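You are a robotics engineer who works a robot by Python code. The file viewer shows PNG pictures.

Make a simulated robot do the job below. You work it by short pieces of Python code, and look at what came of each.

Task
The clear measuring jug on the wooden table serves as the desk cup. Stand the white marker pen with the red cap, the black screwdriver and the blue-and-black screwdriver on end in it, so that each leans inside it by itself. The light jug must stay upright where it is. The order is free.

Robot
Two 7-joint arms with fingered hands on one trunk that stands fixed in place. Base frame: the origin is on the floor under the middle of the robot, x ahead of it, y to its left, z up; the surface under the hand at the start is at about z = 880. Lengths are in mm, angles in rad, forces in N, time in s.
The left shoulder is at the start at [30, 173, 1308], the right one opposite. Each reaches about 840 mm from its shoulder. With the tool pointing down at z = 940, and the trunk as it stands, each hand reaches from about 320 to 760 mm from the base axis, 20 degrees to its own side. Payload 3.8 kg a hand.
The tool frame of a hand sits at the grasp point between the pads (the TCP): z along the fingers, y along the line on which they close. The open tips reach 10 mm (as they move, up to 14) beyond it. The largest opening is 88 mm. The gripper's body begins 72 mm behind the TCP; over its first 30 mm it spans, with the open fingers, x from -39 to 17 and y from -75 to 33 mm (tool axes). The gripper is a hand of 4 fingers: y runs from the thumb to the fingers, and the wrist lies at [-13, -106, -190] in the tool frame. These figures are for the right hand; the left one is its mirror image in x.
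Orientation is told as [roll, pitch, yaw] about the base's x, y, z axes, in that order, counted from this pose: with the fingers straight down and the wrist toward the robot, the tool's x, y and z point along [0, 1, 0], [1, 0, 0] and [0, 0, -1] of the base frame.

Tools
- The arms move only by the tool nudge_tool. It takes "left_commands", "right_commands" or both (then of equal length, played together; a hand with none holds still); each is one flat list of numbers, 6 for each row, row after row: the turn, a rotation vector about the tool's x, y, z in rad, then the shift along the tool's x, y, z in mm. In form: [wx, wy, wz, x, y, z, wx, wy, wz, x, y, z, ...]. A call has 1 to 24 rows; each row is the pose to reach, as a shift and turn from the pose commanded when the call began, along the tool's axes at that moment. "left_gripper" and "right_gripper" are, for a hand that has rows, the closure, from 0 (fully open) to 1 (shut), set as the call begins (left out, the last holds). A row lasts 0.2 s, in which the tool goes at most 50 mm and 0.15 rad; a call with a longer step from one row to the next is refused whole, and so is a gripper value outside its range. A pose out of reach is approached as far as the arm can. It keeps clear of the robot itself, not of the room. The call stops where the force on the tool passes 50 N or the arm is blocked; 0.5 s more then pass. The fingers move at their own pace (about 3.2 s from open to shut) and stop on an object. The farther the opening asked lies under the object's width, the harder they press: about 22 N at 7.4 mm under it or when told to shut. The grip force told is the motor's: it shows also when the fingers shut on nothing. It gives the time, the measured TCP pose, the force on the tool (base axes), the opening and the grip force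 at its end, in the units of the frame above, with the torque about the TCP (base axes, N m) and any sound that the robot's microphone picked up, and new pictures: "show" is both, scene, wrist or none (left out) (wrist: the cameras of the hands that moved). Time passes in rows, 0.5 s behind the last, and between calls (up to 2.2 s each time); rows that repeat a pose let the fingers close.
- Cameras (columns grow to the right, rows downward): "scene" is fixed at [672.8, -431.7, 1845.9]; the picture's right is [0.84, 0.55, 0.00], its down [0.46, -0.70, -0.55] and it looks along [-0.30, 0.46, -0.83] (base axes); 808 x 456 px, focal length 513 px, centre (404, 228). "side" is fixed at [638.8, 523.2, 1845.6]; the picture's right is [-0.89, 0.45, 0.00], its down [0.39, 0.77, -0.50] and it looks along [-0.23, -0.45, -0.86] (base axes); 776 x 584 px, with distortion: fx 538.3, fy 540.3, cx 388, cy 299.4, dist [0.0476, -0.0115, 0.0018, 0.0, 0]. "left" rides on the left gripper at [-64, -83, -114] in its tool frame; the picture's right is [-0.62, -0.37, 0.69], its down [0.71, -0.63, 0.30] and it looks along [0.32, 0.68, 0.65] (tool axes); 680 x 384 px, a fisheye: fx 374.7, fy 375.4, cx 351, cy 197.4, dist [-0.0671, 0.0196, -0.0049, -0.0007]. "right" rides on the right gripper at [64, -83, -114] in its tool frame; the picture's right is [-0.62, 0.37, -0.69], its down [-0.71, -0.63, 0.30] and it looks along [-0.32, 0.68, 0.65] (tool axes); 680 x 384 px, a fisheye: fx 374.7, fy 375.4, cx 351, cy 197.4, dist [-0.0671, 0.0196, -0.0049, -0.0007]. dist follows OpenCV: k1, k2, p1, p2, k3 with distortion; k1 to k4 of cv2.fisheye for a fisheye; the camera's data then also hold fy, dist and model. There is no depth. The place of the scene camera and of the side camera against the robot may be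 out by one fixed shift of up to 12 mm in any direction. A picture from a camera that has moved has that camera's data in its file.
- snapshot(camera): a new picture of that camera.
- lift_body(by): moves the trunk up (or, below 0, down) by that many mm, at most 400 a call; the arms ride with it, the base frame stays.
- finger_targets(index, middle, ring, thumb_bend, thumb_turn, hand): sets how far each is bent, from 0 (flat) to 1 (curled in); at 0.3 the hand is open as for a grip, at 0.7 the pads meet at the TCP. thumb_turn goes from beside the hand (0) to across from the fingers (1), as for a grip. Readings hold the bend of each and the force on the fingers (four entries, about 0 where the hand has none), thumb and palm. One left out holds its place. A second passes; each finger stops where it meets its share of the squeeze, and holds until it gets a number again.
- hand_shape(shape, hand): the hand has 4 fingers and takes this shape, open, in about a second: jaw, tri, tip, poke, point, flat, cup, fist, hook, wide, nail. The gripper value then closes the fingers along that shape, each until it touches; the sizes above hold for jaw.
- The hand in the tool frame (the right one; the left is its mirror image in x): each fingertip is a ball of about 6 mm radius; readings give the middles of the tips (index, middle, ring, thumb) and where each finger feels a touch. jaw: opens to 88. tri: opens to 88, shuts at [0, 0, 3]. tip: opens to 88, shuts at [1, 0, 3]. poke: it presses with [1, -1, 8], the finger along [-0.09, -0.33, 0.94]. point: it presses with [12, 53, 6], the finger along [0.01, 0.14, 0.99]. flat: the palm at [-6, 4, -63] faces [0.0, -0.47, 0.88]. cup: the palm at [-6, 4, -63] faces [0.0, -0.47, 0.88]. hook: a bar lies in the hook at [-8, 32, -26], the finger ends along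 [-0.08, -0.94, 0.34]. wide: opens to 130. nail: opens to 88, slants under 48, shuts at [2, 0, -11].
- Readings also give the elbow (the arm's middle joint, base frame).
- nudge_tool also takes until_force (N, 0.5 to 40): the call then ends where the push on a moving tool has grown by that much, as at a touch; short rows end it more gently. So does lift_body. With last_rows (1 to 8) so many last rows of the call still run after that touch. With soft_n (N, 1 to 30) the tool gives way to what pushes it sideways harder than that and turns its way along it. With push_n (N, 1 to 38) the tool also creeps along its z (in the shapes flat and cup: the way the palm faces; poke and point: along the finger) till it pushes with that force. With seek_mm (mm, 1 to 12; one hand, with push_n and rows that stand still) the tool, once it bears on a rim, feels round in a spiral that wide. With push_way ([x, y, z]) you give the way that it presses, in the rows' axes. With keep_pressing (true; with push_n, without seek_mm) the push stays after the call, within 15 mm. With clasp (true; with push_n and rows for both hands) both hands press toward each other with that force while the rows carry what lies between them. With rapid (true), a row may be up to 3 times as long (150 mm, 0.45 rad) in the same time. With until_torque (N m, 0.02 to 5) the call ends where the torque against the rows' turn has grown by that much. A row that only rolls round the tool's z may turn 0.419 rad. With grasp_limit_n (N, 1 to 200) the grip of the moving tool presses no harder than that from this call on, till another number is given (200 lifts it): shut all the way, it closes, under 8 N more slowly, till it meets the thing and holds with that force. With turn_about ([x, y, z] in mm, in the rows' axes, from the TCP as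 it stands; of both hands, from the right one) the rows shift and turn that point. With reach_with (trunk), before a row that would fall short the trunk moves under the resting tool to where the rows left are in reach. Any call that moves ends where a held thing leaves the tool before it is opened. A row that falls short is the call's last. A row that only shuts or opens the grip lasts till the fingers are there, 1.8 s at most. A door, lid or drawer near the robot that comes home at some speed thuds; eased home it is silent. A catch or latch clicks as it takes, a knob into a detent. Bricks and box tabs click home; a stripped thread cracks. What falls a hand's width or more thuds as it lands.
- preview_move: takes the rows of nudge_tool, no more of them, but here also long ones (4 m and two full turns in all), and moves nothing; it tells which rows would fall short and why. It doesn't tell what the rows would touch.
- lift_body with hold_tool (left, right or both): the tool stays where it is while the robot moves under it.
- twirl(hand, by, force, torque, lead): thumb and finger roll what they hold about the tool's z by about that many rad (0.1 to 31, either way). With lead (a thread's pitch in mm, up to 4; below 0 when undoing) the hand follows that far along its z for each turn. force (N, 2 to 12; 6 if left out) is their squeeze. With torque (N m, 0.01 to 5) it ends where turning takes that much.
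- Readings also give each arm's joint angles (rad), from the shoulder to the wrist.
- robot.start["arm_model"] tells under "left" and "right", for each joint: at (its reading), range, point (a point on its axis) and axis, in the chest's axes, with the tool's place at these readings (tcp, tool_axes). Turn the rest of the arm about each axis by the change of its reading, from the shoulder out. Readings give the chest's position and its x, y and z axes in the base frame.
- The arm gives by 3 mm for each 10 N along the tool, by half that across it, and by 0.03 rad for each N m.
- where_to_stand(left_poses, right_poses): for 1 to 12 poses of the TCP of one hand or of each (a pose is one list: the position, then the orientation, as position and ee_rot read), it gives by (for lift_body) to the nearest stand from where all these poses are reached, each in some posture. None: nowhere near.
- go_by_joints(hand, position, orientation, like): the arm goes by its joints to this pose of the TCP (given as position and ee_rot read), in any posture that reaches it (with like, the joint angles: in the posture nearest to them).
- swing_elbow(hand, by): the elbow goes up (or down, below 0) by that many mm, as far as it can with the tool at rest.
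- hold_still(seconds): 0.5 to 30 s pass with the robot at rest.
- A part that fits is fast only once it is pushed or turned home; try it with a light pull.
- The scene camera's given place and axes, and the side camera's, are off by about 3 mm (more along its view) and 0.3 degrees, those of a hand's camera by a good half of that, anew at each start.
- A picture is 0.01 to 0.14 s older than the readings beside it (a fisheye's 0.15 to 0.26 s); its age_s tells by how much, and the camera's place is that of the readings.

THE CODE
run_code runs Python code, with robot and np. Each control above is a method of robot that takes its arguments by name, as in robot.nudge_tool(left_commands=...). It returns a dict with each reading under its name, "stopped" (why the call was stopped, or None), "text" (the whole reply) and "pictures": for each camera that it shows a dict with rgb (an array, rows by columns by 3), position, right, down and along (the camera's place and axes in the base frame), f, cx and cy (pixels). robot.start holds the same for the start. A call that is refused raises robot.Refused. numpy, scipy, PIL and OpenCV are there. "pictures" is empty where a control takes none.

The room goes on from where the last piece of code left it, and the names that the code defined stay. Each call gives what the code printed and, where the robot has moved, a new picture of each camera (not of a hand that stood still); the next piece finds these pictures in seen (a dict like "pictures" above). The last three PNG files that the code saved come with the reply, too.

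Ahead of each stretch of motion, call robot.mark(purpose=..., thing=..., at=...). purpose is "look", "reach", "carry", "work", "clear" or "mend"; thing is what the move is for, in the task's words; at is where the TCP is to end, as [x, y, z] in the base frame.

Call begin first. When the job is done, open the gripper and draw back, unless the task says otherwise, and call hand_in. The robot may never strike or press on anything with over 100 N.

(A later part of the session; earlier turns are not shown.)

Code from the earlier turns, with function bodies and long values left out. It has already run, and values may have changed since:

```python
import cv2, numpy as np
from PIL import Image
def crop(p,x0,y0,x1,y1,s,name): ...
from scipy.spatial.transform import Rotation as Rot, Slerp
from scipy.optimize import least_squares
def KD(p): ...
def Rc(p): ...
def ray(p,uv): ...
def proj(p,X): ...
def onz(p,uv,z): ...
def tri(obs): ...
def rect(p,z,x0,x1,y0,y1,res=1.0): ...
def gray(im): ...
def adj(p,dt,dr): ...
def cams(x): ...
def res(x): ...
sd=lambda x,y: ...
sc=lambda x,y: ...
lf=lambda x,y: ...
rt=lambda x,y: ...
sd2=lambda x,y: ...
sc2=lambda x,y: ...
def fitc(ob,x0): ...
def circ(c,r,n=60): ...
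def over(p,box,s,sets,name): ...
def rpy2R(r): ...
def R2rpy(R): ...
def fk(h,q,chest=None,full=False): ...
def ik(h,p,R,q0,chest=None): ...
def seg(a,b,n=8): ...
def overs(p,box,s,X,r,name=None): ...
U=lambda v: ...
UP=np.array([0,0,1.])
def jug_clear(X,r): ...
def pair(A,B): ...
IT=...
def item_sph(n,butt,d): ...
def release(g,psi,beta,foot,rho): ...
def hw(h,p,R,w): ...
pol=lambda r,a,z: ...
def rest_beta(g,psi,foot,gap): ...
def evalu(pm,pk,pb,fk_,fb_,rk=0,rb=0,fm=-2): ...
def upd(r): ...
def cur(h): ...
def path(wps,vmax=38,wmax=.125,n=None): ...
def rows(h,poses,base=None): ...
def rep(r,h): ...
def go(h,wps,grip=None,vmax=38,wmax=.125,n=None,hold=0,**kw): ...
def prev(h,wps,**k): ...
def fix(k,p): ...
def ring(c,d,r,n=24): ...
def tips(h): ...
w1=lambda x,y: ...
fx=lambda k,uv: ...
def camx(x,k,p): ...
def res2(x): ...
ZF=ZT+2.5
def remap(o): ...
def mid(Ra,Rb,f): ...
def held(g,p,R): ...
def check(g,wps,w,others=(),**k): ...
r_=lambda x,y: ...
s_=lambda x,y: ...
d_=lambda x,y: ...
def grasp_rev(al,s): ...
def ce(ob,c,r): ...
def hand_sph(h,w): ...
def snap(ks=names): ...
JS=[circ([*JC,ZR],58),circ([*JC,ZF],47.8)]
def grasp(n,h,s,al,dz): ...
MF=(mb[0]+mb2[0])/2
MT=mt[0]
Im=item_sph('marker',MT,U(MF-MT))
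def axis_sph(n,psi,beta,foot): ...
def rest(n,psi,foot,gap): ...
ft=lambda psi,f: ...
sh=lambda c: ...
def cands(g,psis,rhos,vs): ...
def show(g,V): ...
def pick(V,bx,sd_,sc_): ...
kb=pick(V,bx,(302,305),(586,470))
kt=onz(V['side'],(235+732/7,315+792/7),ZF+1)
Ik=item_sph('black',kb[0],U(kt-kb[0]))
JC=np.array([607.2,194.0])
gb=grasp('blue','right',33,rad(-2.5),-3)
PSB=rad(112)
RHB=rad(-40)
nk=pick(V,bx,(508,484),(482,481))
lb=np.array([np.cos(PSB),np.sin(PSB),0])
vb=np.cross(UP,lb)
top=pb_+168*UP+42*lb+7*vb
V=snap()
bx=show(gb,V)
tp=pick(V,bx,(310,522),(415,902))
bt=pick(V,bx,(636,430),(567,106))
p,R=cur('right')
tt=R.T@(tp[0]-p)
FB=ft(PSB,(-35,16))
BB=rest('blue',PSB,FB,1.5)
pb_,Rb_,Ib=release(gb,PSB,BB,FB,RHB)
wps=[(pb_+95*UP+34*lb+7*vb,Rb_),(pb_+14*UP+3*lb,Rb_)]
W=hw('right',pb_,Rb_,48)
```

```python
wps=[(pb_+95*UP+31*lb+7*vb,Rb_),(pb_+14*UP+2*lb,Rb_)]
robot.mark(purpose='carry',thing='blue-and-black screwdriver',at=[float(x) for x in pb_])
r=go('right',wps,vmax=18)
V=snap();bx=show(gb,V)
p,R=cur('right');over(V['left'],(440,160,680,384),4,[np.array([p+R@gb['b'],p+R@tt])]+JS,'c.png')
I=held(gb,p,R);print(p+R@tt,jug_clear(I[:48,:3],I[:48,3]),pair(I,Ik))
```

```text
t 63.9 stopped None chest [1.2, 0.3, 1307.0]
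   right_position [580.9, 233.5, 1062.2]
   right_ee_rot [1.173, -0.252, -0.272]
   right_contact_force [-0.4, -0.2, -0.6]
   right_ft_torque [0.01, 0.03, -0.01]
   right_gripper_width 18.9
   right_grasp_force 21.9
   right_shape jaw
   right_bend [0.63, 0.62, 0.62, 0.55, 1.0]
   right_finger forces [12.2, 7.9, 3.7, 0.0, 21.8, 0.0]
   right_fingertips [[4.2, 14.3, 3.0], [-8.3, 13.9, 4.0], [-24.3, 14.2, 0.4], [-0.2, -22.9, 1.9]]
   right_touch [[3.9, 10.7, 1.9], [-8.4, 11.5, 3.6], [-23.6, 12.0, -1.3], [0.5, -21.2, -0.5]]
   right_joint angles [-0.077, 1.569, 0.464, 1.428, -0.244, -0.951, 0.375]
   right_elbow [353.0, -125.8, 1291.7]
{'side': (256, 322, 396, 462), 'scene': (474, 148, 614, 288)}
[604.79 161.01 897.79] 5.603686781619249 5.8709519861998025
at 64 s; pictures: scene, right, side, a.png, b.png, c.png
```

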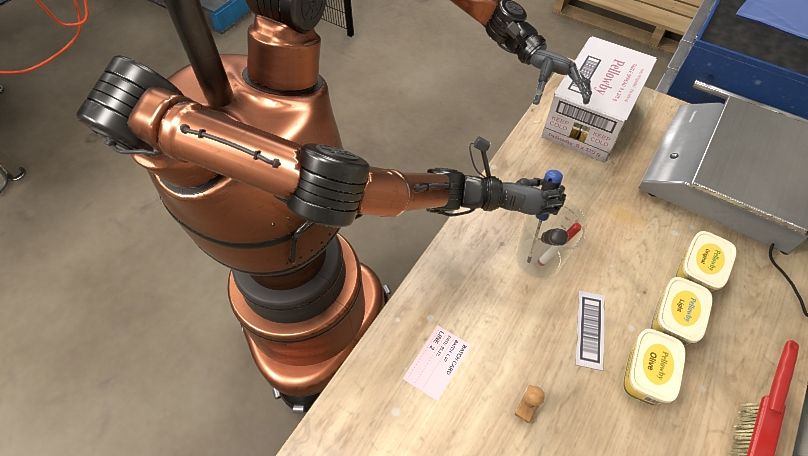

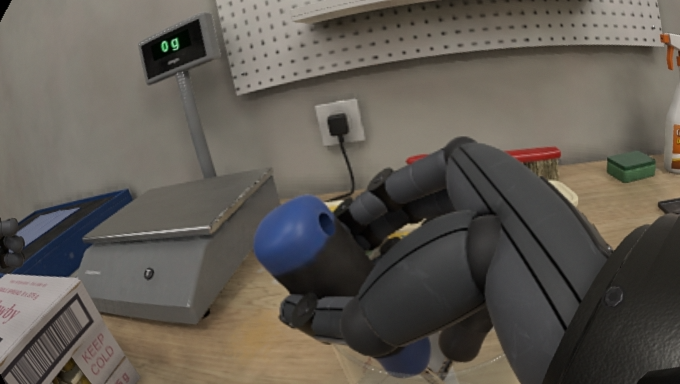

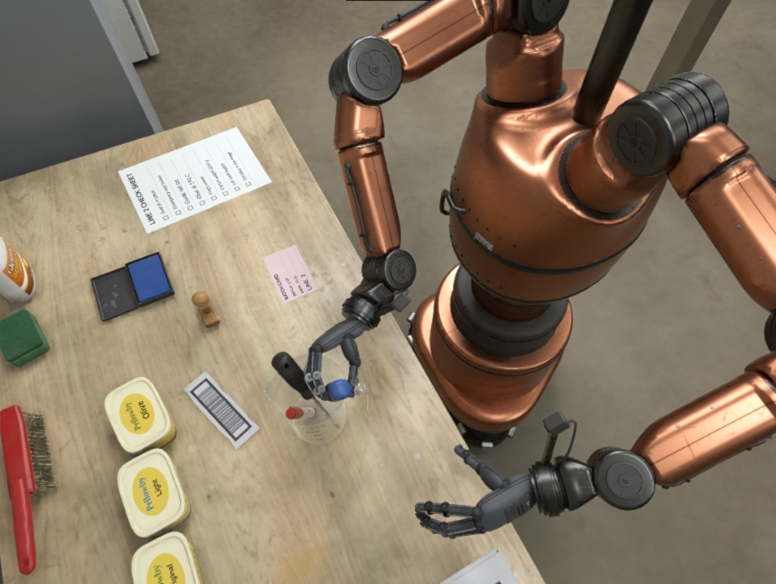

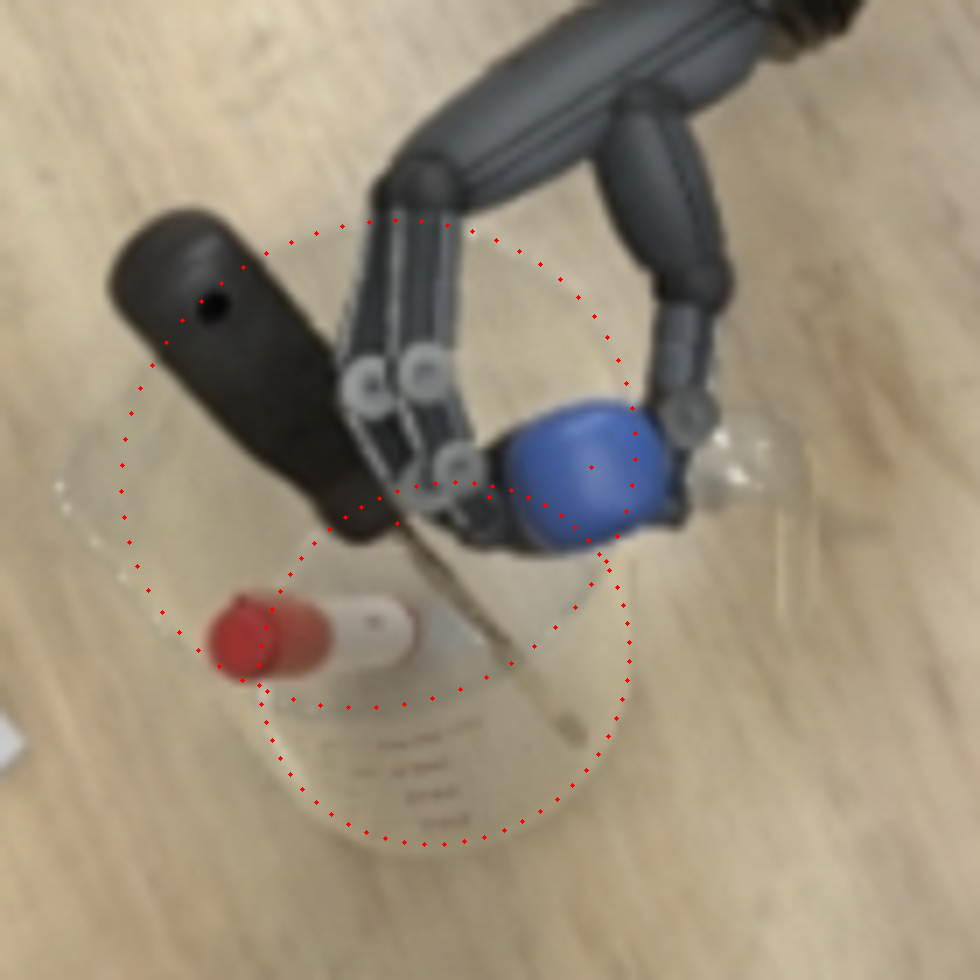

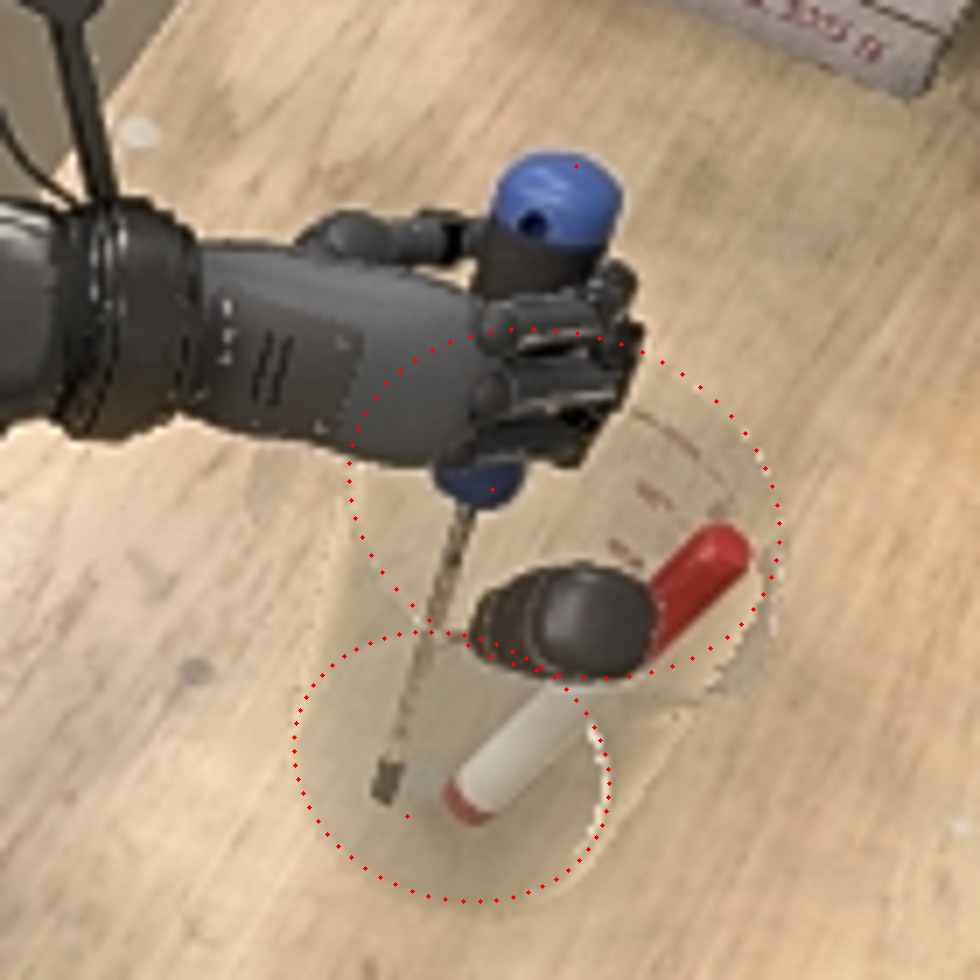

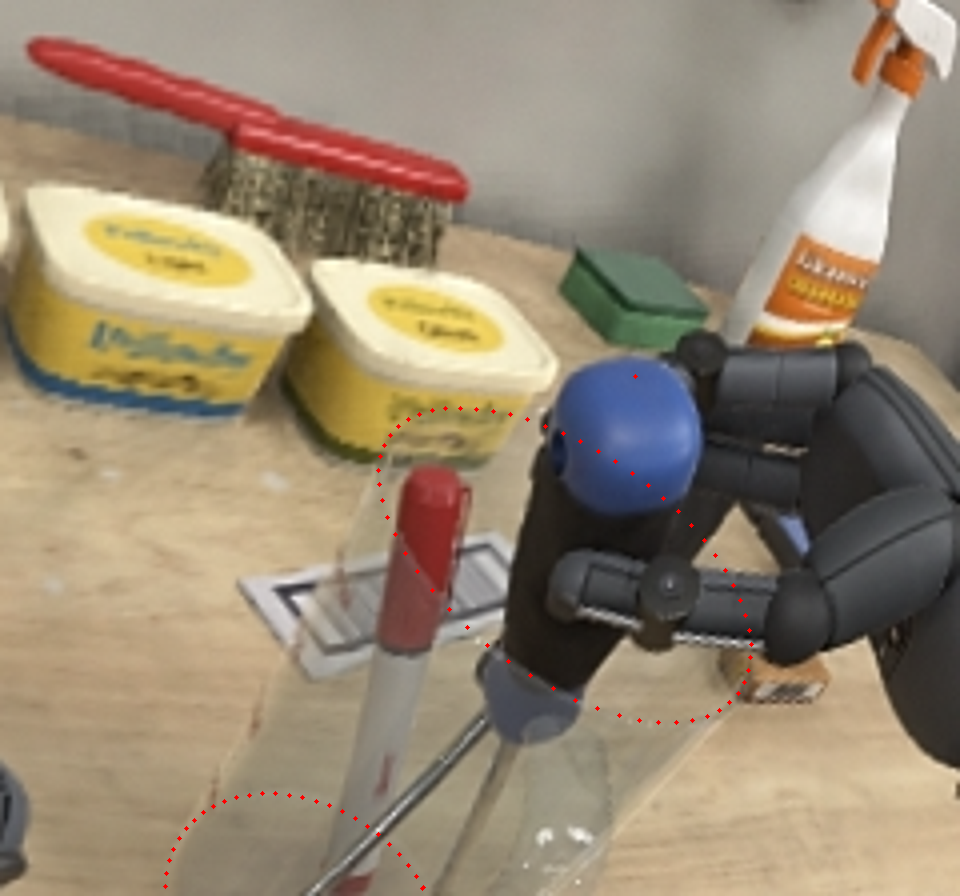

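```python
sc7=lambda x,y:(bx['scene'][0]+x/7,bx['scene'][1]+y/7); sd7=lambda x,y:(bx['side'][0]+x/7,bx['side'][1]+y/7); l4=lambda x,y:(440+x/4,160+y/4)
def lined(p_,A,B,uv):
    c=proj(p_,np.linspace(A,B,40)); i=min(38,np.argmin(np.linalg.norm(c-uv,axis=1))); t=U(c[i+1]-c[i]); e=np.array(uv)-c[i]; return t[0]*e[1]-t[1]*e[0]
print('left cam on marker',[round(lined(V['left'],MT,MF,l4(*a)),1) for a in[(435,480),(404,650),(355,880)]])
def f(x):
    A,B=x[:3],x[3:]
    return np.r_[proj(V['scene'],B)[0]-sc7(382,803),proj(V['scene'],A)[0]-sc7(567,158),proj(V['side'],A)[0]-sd7(600,470),np.linalg.norm(A-B)-215,
      lined(V['scene'],A,B,sc7(465,515)),[.3*lined(V['left'],A,B,l4(*a)) for a in[(628,435),(531,700),(510,750),(443,885)]]]
p,R=cur('right');s=least_squares(f,np.r_[p+R@gb['b'],p+R@tt]);print(s.x,s.fun)
tt=R.T@(s.x[3:]-p);gb['d']=R.T@U(s.x[3:]-s.x[:3]);gb['b']=tt-IT['blue']['L']*gb['d']
I=held(gb,p,R);print(tt,gb['b'],jug_clear(I[:48,:3],I[:48,3]),pair(I,Ik))
FB=ft(PSB,(-35,16));BB=rest('blue',PSB,FB,1.5)
pb_,Rb_,Ib=release(gb,PSB,BB,FB,RHB);print(pb_,FB,Rot.from_matrix(Rb_@R.T).magnitude())
check(gb,[(pb_,Rb_)],24,[Im,Ik],vmax=3.5);W=hw('right',pb_,Rb_,48);print(jug_clear(W[:,:3],W[:,3]),pair(W,Ik))
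```

```text
left cam on marker [np.float64(-1.5), np.float64(-1.6), np.float64(-3.4)]
[ 569.15  245.28 1093.91  596.23  160.34  898.3 ] [-0.14  0.06  0.48  0.25  0.48 -0.49 -0.04  0.12 -0.42 -0.21 -0.2   0.15]
[-179.94   -7.53    3.65] [35.2  -6.12 -5.76] 2.894815462899043 11.975923912447456
[ 584.12  228.65 1046.05] [605.48 155.55 882.8 ] 0.033761089980303145
[ 581.19  233.07 1060.76] low 898 tilt 25 item-jug 2.7 hand-jug 21.3 hands 167 [(np.float64(20.2), np.float64(44.7)), (np.float64(11.5), np.float64(25.0))]
[ 581.76  232.2  1057.87] low 895 tilt 25 item-jug 2.3 hand-jug 18.2 hands 168 [(np.float64(19.1), np.float64(42.4)), (np.float64(10.6), np.float64(22.7))]
[ 582.34  231.33 1054.99] low 892 tilt 25 item-jug 1.9 hand-jug 15.1 hands 169 [(np.float64(18.1), np.float64(40.1)), (np.float64(9.7), np.float64(20.4))]
[ 582.91  230.47 1052.11] low 889 tilt 25 item-jug 1.7 hand-jug 12.0 hands 171 [(np.float64(17.1), np.float64(37.9)), (np.float64(8.9), np.float64(18.0))]
[ 583.49  229.6  1049.22] low 886 tilt 25 item-jug 1.7 hand-jug 9.0 hands 172 [(np.float64(16.2), np.float64(35.8)), (np.float64(8.1), np.float64(15.7))]
[ 583.92  228.95 1047.06] low 884 tilt 25 item-jug 1.6 hand-jug 6.7 hands 173 [(np.float64(15.5), np.float64(34.3)), (np.float64(7.5), np.float64(14.0))]
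[ 584.12  228.65 1046.05] low 883 tilt 25 item-jug 1.5 hand-jug 5.7 hands 174 [(np.float64(15.2), np.float64(33.6)), (np.float64(7.2), np.float64(13.1))]
6.193504035368784 9.952442600311699
at 64 s; pictures: none, as the robot has not moved
```

```python
robot.mark(purpose='carry',thing='blue-and-black screwdriver',at=[float(x) for x in pb_+UP])
r=go('right',[(pb_+1.0*UP,Rb_)],vmax=3.5,until_force=2.0)
p,R=cur('right');I=held(gb,p,R);W=hw('right',p,R,48);cl=jug_clear(W[:,:3],W[:,3]);print(p+R@tt,jug_clear(I[:48,:3],I[:48,3]),cl,pair(W,Ik))
if (p+R@tt)[2]<ZF+4 and cl>3:
    robot.mark(purpose='clear',thing='blue-and-black screwdriver',at=[float(x) for x in p])
    r=upd(robot.nudge_tool(right_commands=[0.]*24,right_gripper=1-50/88)); rep(r,'right')
V=snap();bx=show(gb,V)
over(V['left'],(440,160,680,384),4,[],'c.png')
```

```text
t 65.8 stopped stopped in row 7 (right hand): the force on the tool changed by as much as was asked; the commanded pose now lies on the row's line, as far along as the tool got chest [1.2, 0.3, 1307.0]
   right_position [581.9, 229.1, 1049.2]
   right_ee_rot [1.173, -0.277, -0.261]
   right_contact_force [0.1, 0.8, -0.2]
   right_ft_torque [0.01, -0.01, -0.02]
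   right_gripper_width 18.9
   right_grasp_force 21.7
   right_shape jaw
   right_bend [0.63, 0.62, 0.62, 0.55, 1.0]
   right_finger forces [12.1, 7.9, 3.6, 0.0, 21.8, 0.0]
   right_fingertips [[4.2, 14.3, 3.0], [-8.3, 13.9, 4.0], [-24.3, 14.2, 0.4], [-0.2, -22.9, 1.9]]
   right_touch [[4.0, 11.0, 2.4], [-7.4, 11.3, 2.9], [-22.7, 10.9, -1.1], [-0.3, -21.2, -0.5]]
   right_joint angles [-0.068, 1.6, 0.449, 1.393, -0.298, -0.953, 0.396]
   right_elbow [349.9, -125.1, 1281.6]
[601.98 155.06 886.21] 0.9491967808213744 9.96792162266831 13.169091194191502
t 67.6 stopped None chest [1.2, 0.3, 1307.0]
   right_position [581.4, 228.7, 1048.7]
   right_ee_rot [1.173, -0.277, -0.261]
   right_contact_force [0.3, -0.4, 0.2]
   right_mean force [-0.14, 0.13, -0.22]
   right_ft_torque [0.04, 0.03, -0.01]
   right_gripper_width 49.7
   right_grasp_force 0.1
   right_shape jaw
   right_bend [0.48, 0.47, 0.47, 0.47, 1.0]
   right_finger forces [0.1, 0.0, 0.1, 0.0, 0.0, 0.2]
   right_fingertips [[5.3, 31.2, 3.6], [-9.5, 31.0, 4.2], [-22.9, 30.4, -0.2], [0.5, -31.5, 2.9]]
   right_joint angles [-0.066, 1.6, 0.447, 1.395, -0.3, -0.955, 0.396]
   right_elbow [352.6, -124.6, 1281.2]
{'side': (257, 322, 397, 462), 'scene': (470, 152, 610, 292)}
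at 68 s; pictures: scene, right, side, a.png, b.png, c.png
```

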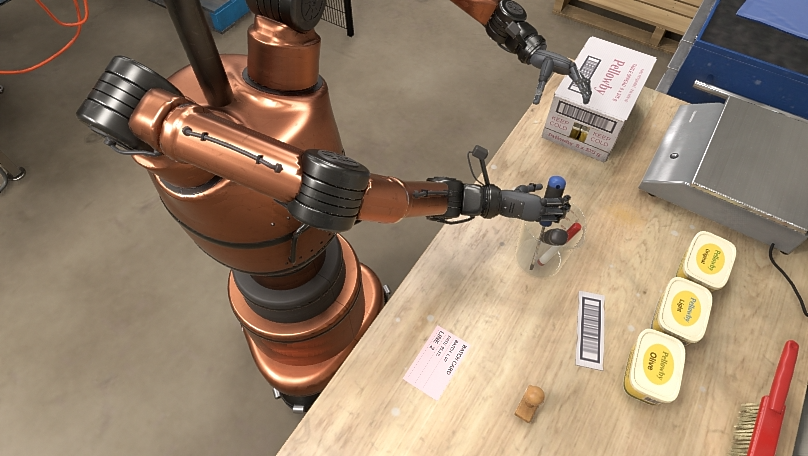

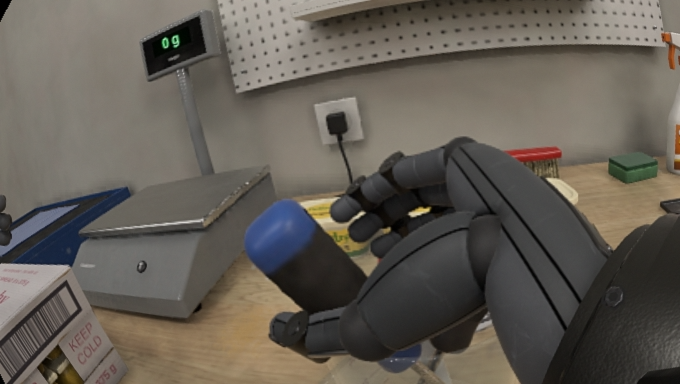

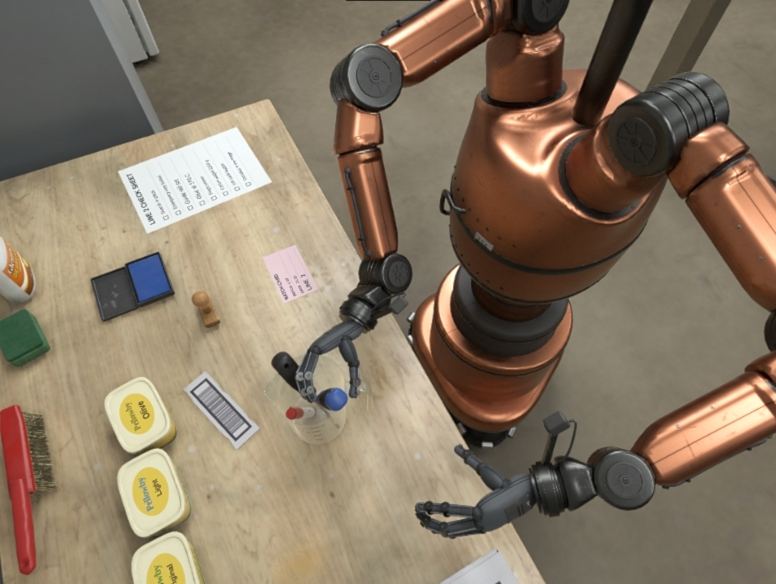

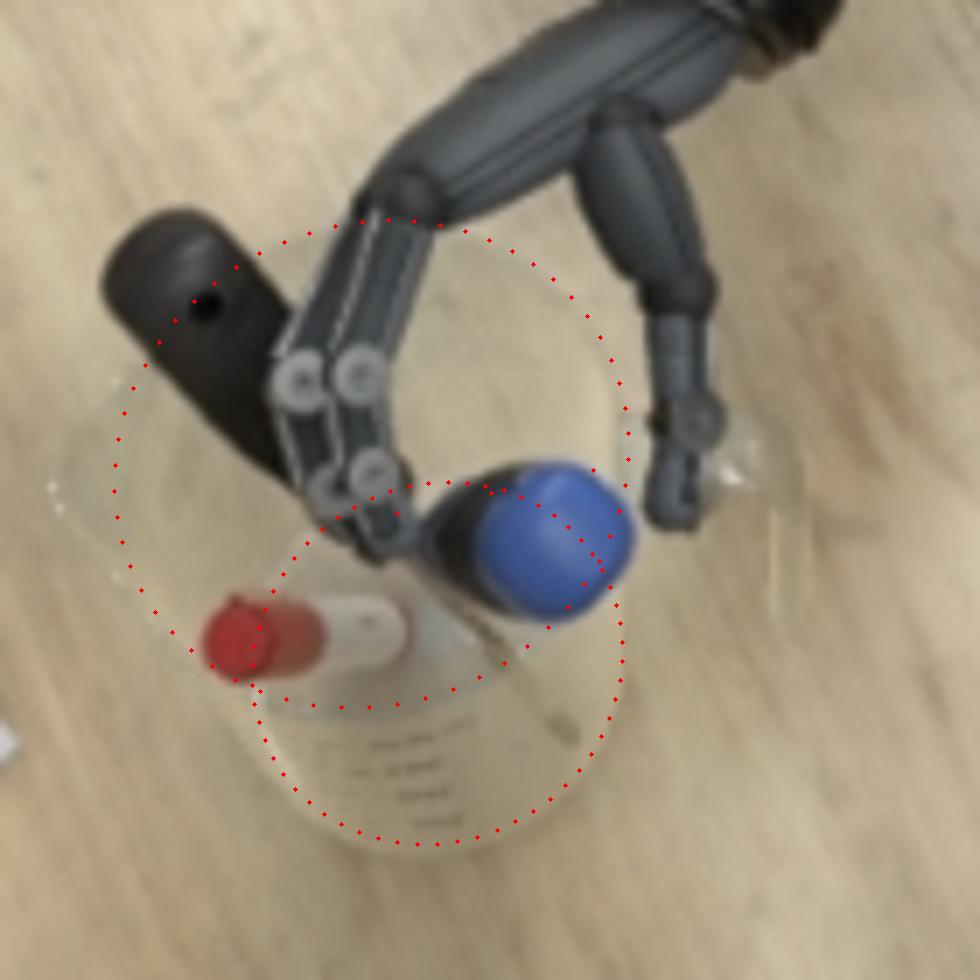

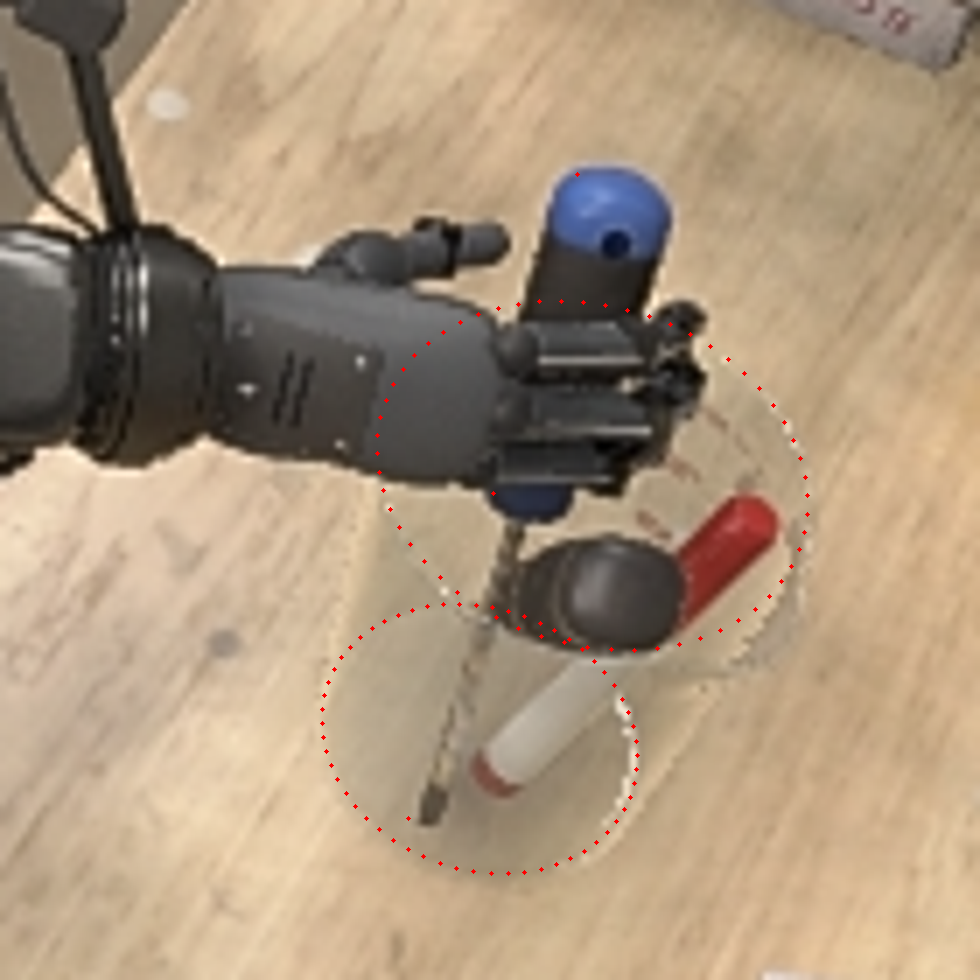

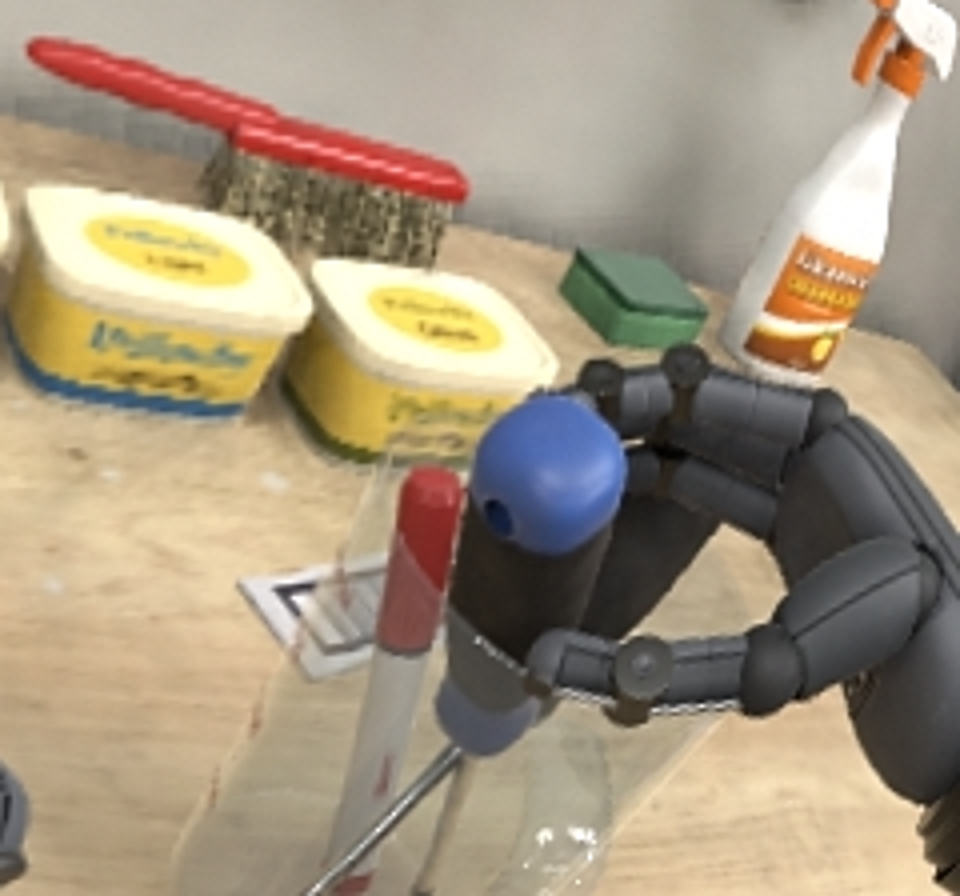

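```python
bb=pick(V,bx,(567,543),(612,172)); btp=onz(V['scene'],(bx['scene'][0]+428/7,bx['scene'][1]+825/7),ZF+.5); print(bb,btp,np.linalg.norm(bb[0]-btp),np.degrees(np.arccos(U(bb[0]-btp)[2])),np.linalg.norm(btp[:2]-JC))
Ib=item_sph('blue',bb[0],U(btp-bb[0])); print(pair(Ib,Ik),pair(Ib,Im))
p,R=cur('right');print(pair(hw('right',p,R,50),Ib))
parkr=np.array([500,-30,1150.])
wpr=[(p+R@[14,0,-16],R),(p+R@[40,-4,-58],R),(parkr,R)]
for i,(p_,R_) in enumerate(path([cur('right')]+wpr,vmax=26)):
    W=hw('right',p_,R_,min(88,50+5.5*(i+2.3))); print(p_,round(jug_clear(W[:,:3],W[:,3]),1),round(pair(W,Ik),1),round(pair(W,Ib),1))
prev('right',wpr,vmax=26);
```

```text
(array([ 577.64,  250.78, 1075.46]), [2.2, 2.2]) [607.26 157.2  883.3 ] 215.77711595360648 27.059793529063946 36.802412863499164
1.9591171449632947 12.11160242728498
5.456272743368757
[ 577.22  224.46 1059.6 ] 21.2 15.7 13.9
[ 567.36  214.73 1080.2 ] 41.1 26.3 27.7
[ 556.27  203.35 1099.23] 61.7 42.3 44.6
[ 545.89  184.64 1111.51] 72.6 50.4 66.0
[ 536.62  163.6  1120.89] 79.4 60.6 89.0
[ 528.4   141.49 1128.63] 90.4 74.8 112.4
[ 521.26  118.55 1134.92] 104.2 91.7 135.6
[ 515.22   94.98 1139.91] 120.4 110.1 159.2
[ 510.25   70.95 1143.75] 138.3 129.3 182.5
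[ 506.3    46.6  1146.57] 157.2 149.3 204.6
[ 503.33   22.01 1148.49] 176.9 169.6 226.5
[ 501.28   -2.71 1149.6 ] 197.2 189.4 248.0
[ 500.3   -21.31 1149.96] 212.1 204.5 263.9
[ 500.  -30. 1150.] 219.1 211.6 271.3
14
every row is in reach
right fingertips at the last pose, as now bent (base frame): [[529.0, -33.0, 1162.0], [532.0, -39.0, 1148.0], [532.0, -48.0, 1138.0], [471.0, -20.0, 1140.0]]
at 68 s; pictures: scene, side
```

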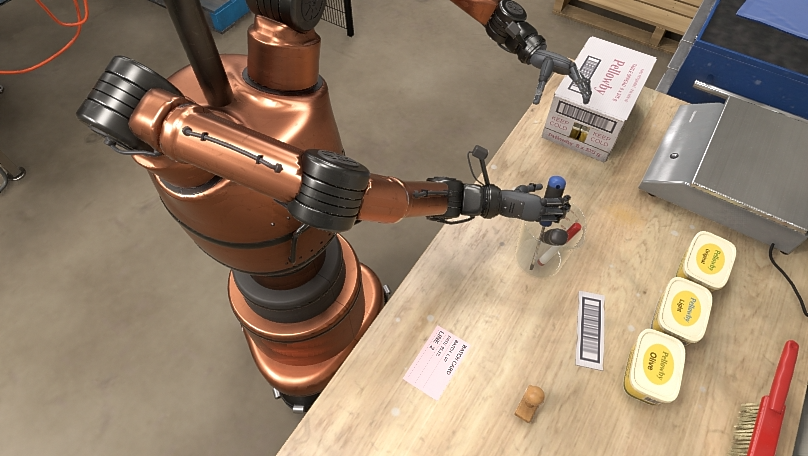

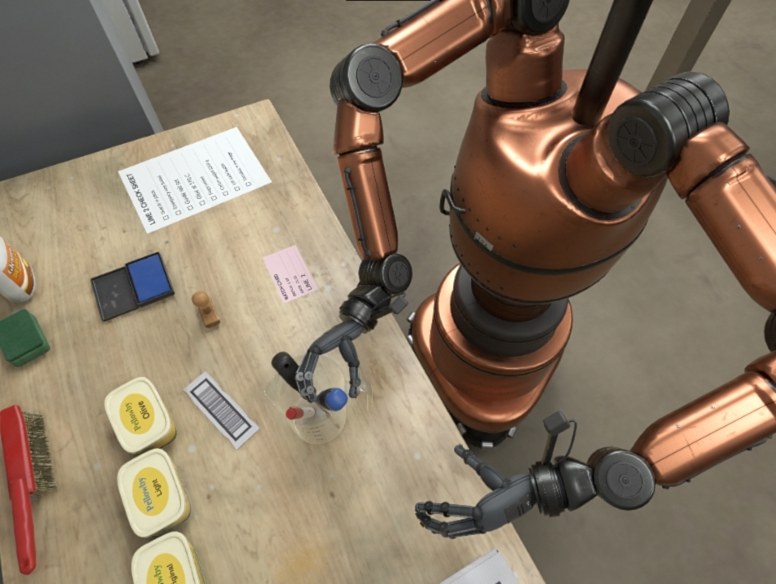

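```python
parkr=np.array([530,-40,1150.]); wpr[-1]=(parkr,R)
robot.mark(purpose='clear',thing='blue-and-black screwdriver',at=[float(x) for x in parkr])
r=go('right',wpr,grip=0.0,vmax=26)
Va=snap()
r=upd(robot.hold_still(seconds=2))
V=snap();bx={'side':(245,325,385,465),'scene':(480,155,620,295)}
mk=[np.array([kb[0],kt,MT,MF,bb[0],btp])]
over(V['side'],bx['side'],7,JS+mk,'a.png');over(V['scene'],bx['scene'],7,JS+mk,'b.png')
Image.fromarray(np.hstack([Va['left']['rgb'][230:,470:660],V['left']['rgb'][230:,470:660]]).astype(np.uint8)).resize((1520,616),Image.BICUBIC).save('c.png')
```

```text
t 70.9 stopped None chest [1.1, 0.1, 1307.0]
   right_position [529.2, -41.4, 1151.1]
   right_ee_rot [1.179, -0.28, -0.265]
   right_contact_force [0.6, 0.3, -0.1]
   right_ft_torque [-0.04, -0.02, 0.01]
   right_gripper_width 83.4
   right_grasp_force 0.0
   right_shape jaw
   right_bend [0.3, 0.3, 0.3, 0.33, 0.98]
   right_finger forces [0.0, 0.1, 0.0, 0.0, 0.0, 0.0]
   right_fingertips [[5.8, 48.3, 2.1], [-10.9, 49.8, 4.0], [-22.3, 49.3, 0.0], [0.0, -51.3, 0.8]]
   right_joint angles [0.506, 0.946, 0.393, 2.138, -0.707, -0.979, 0.613]
   right_elbow [281.8, -344.2, 1419.9]
at 73 s; pictures: scene, right, side, a.png, b.png, c.png
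```

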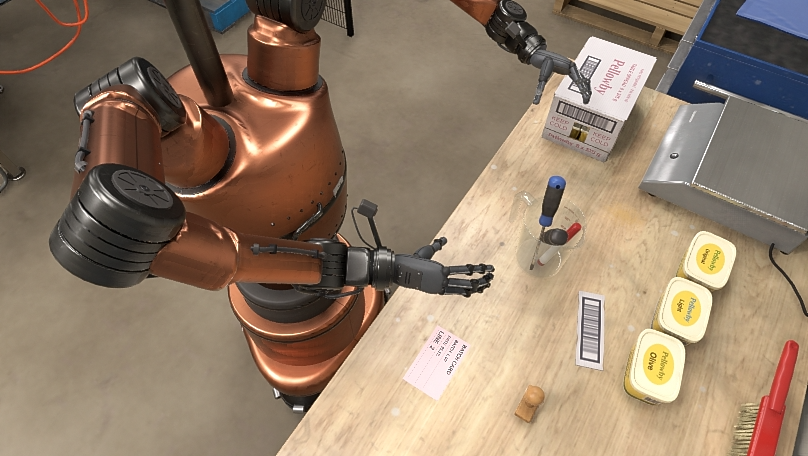

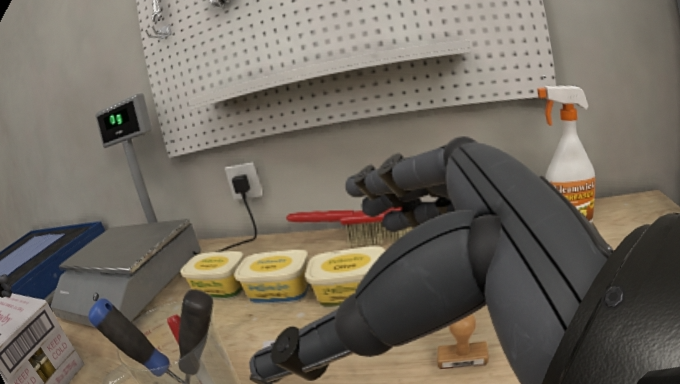

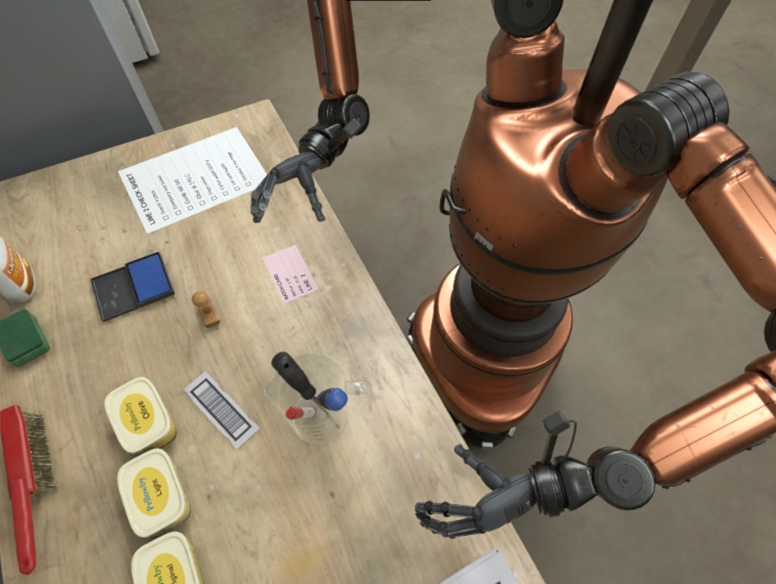

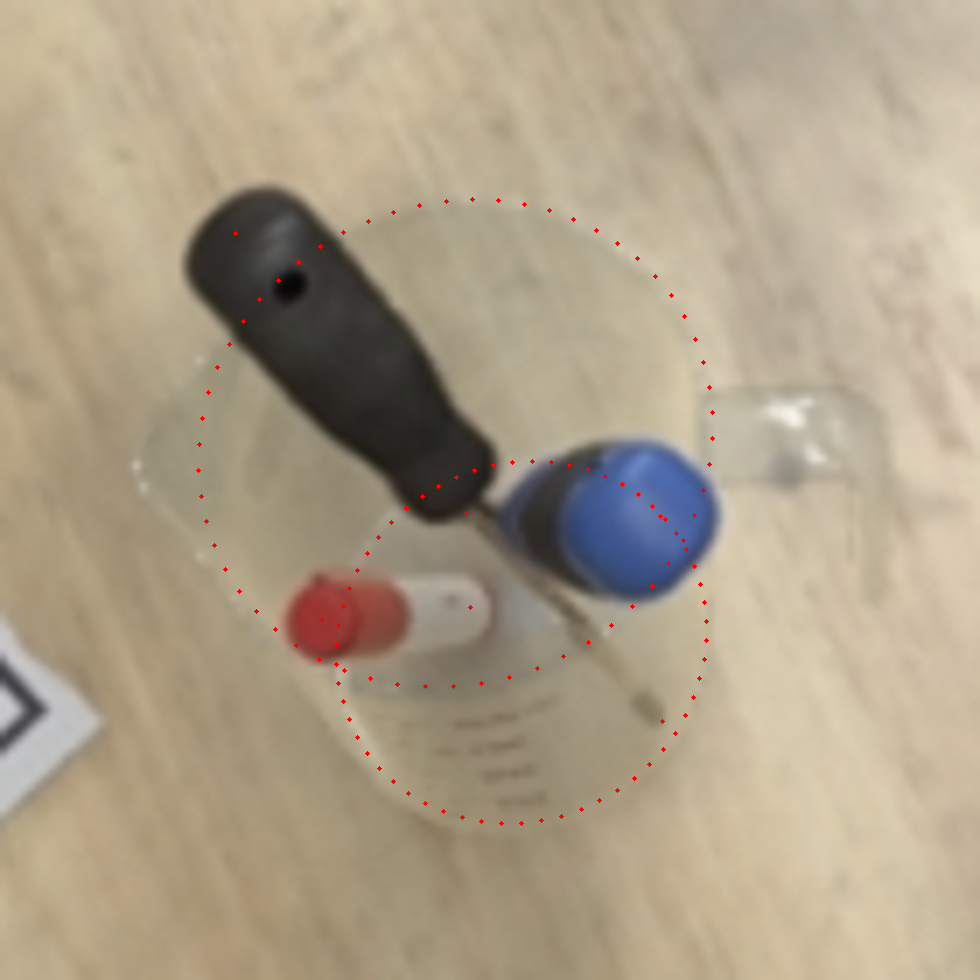

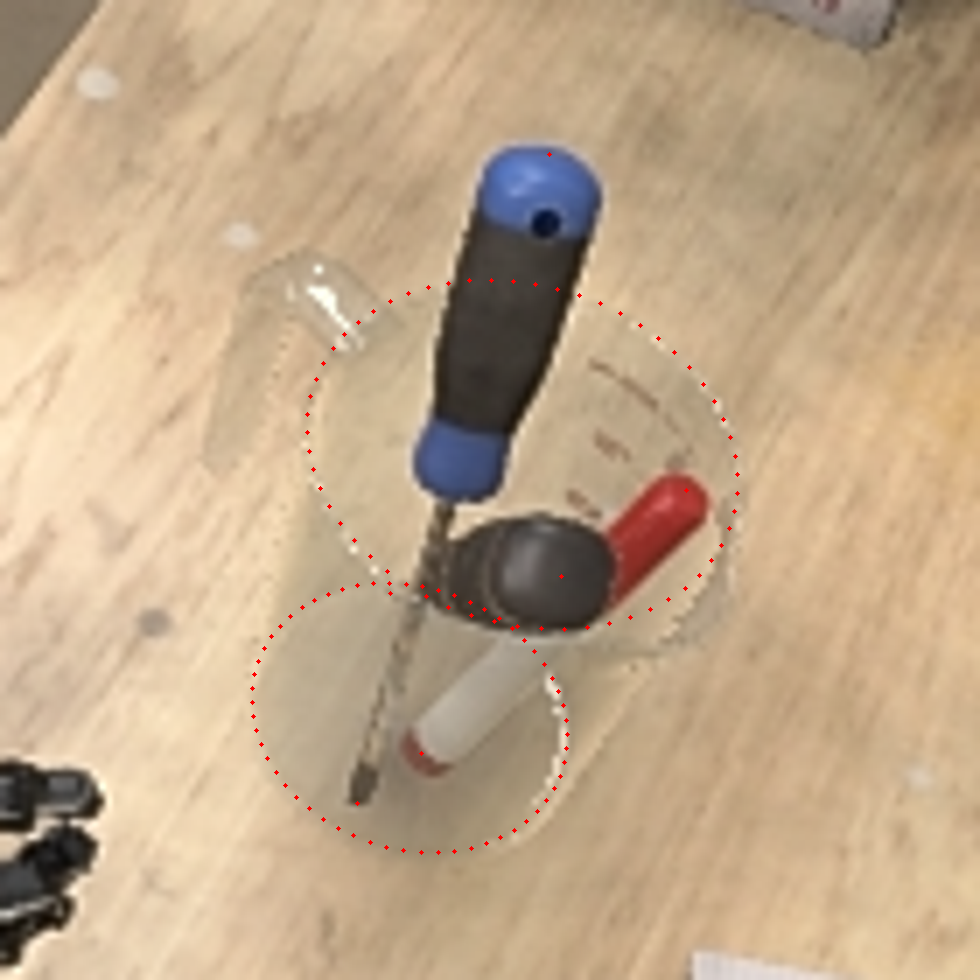

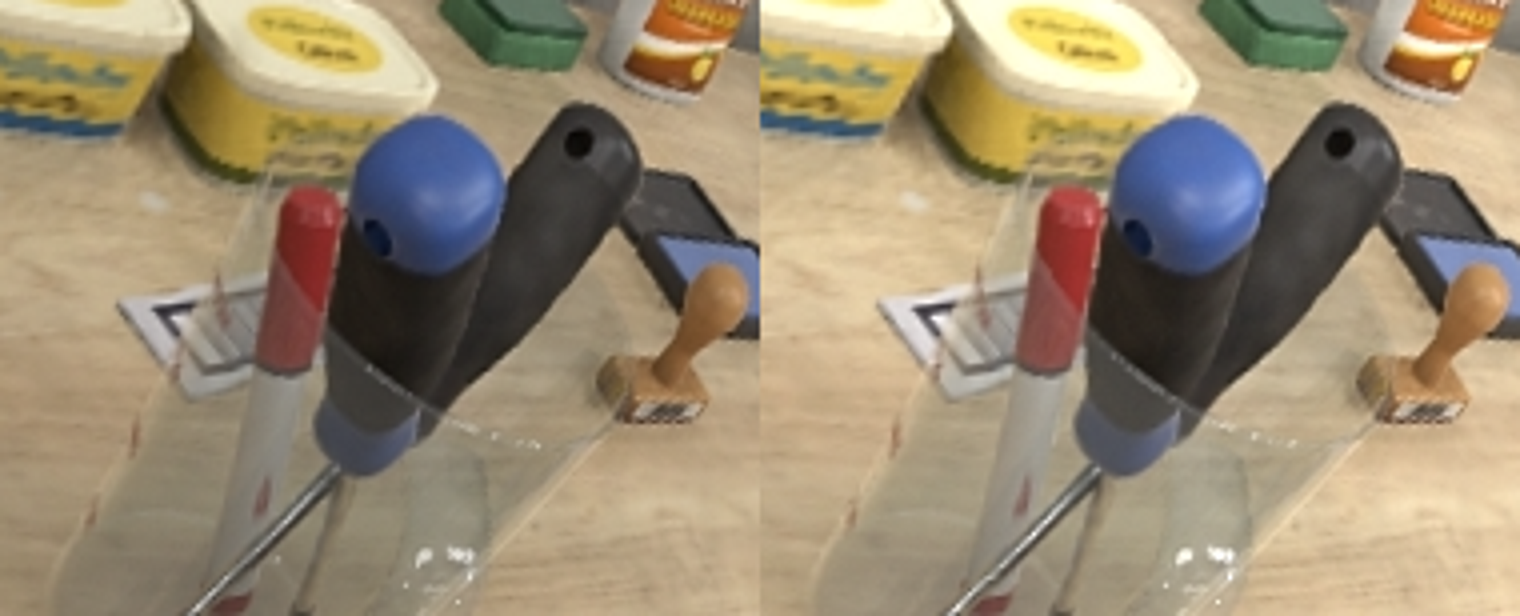

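Request:
hand_in()

```text
Handed in.
```

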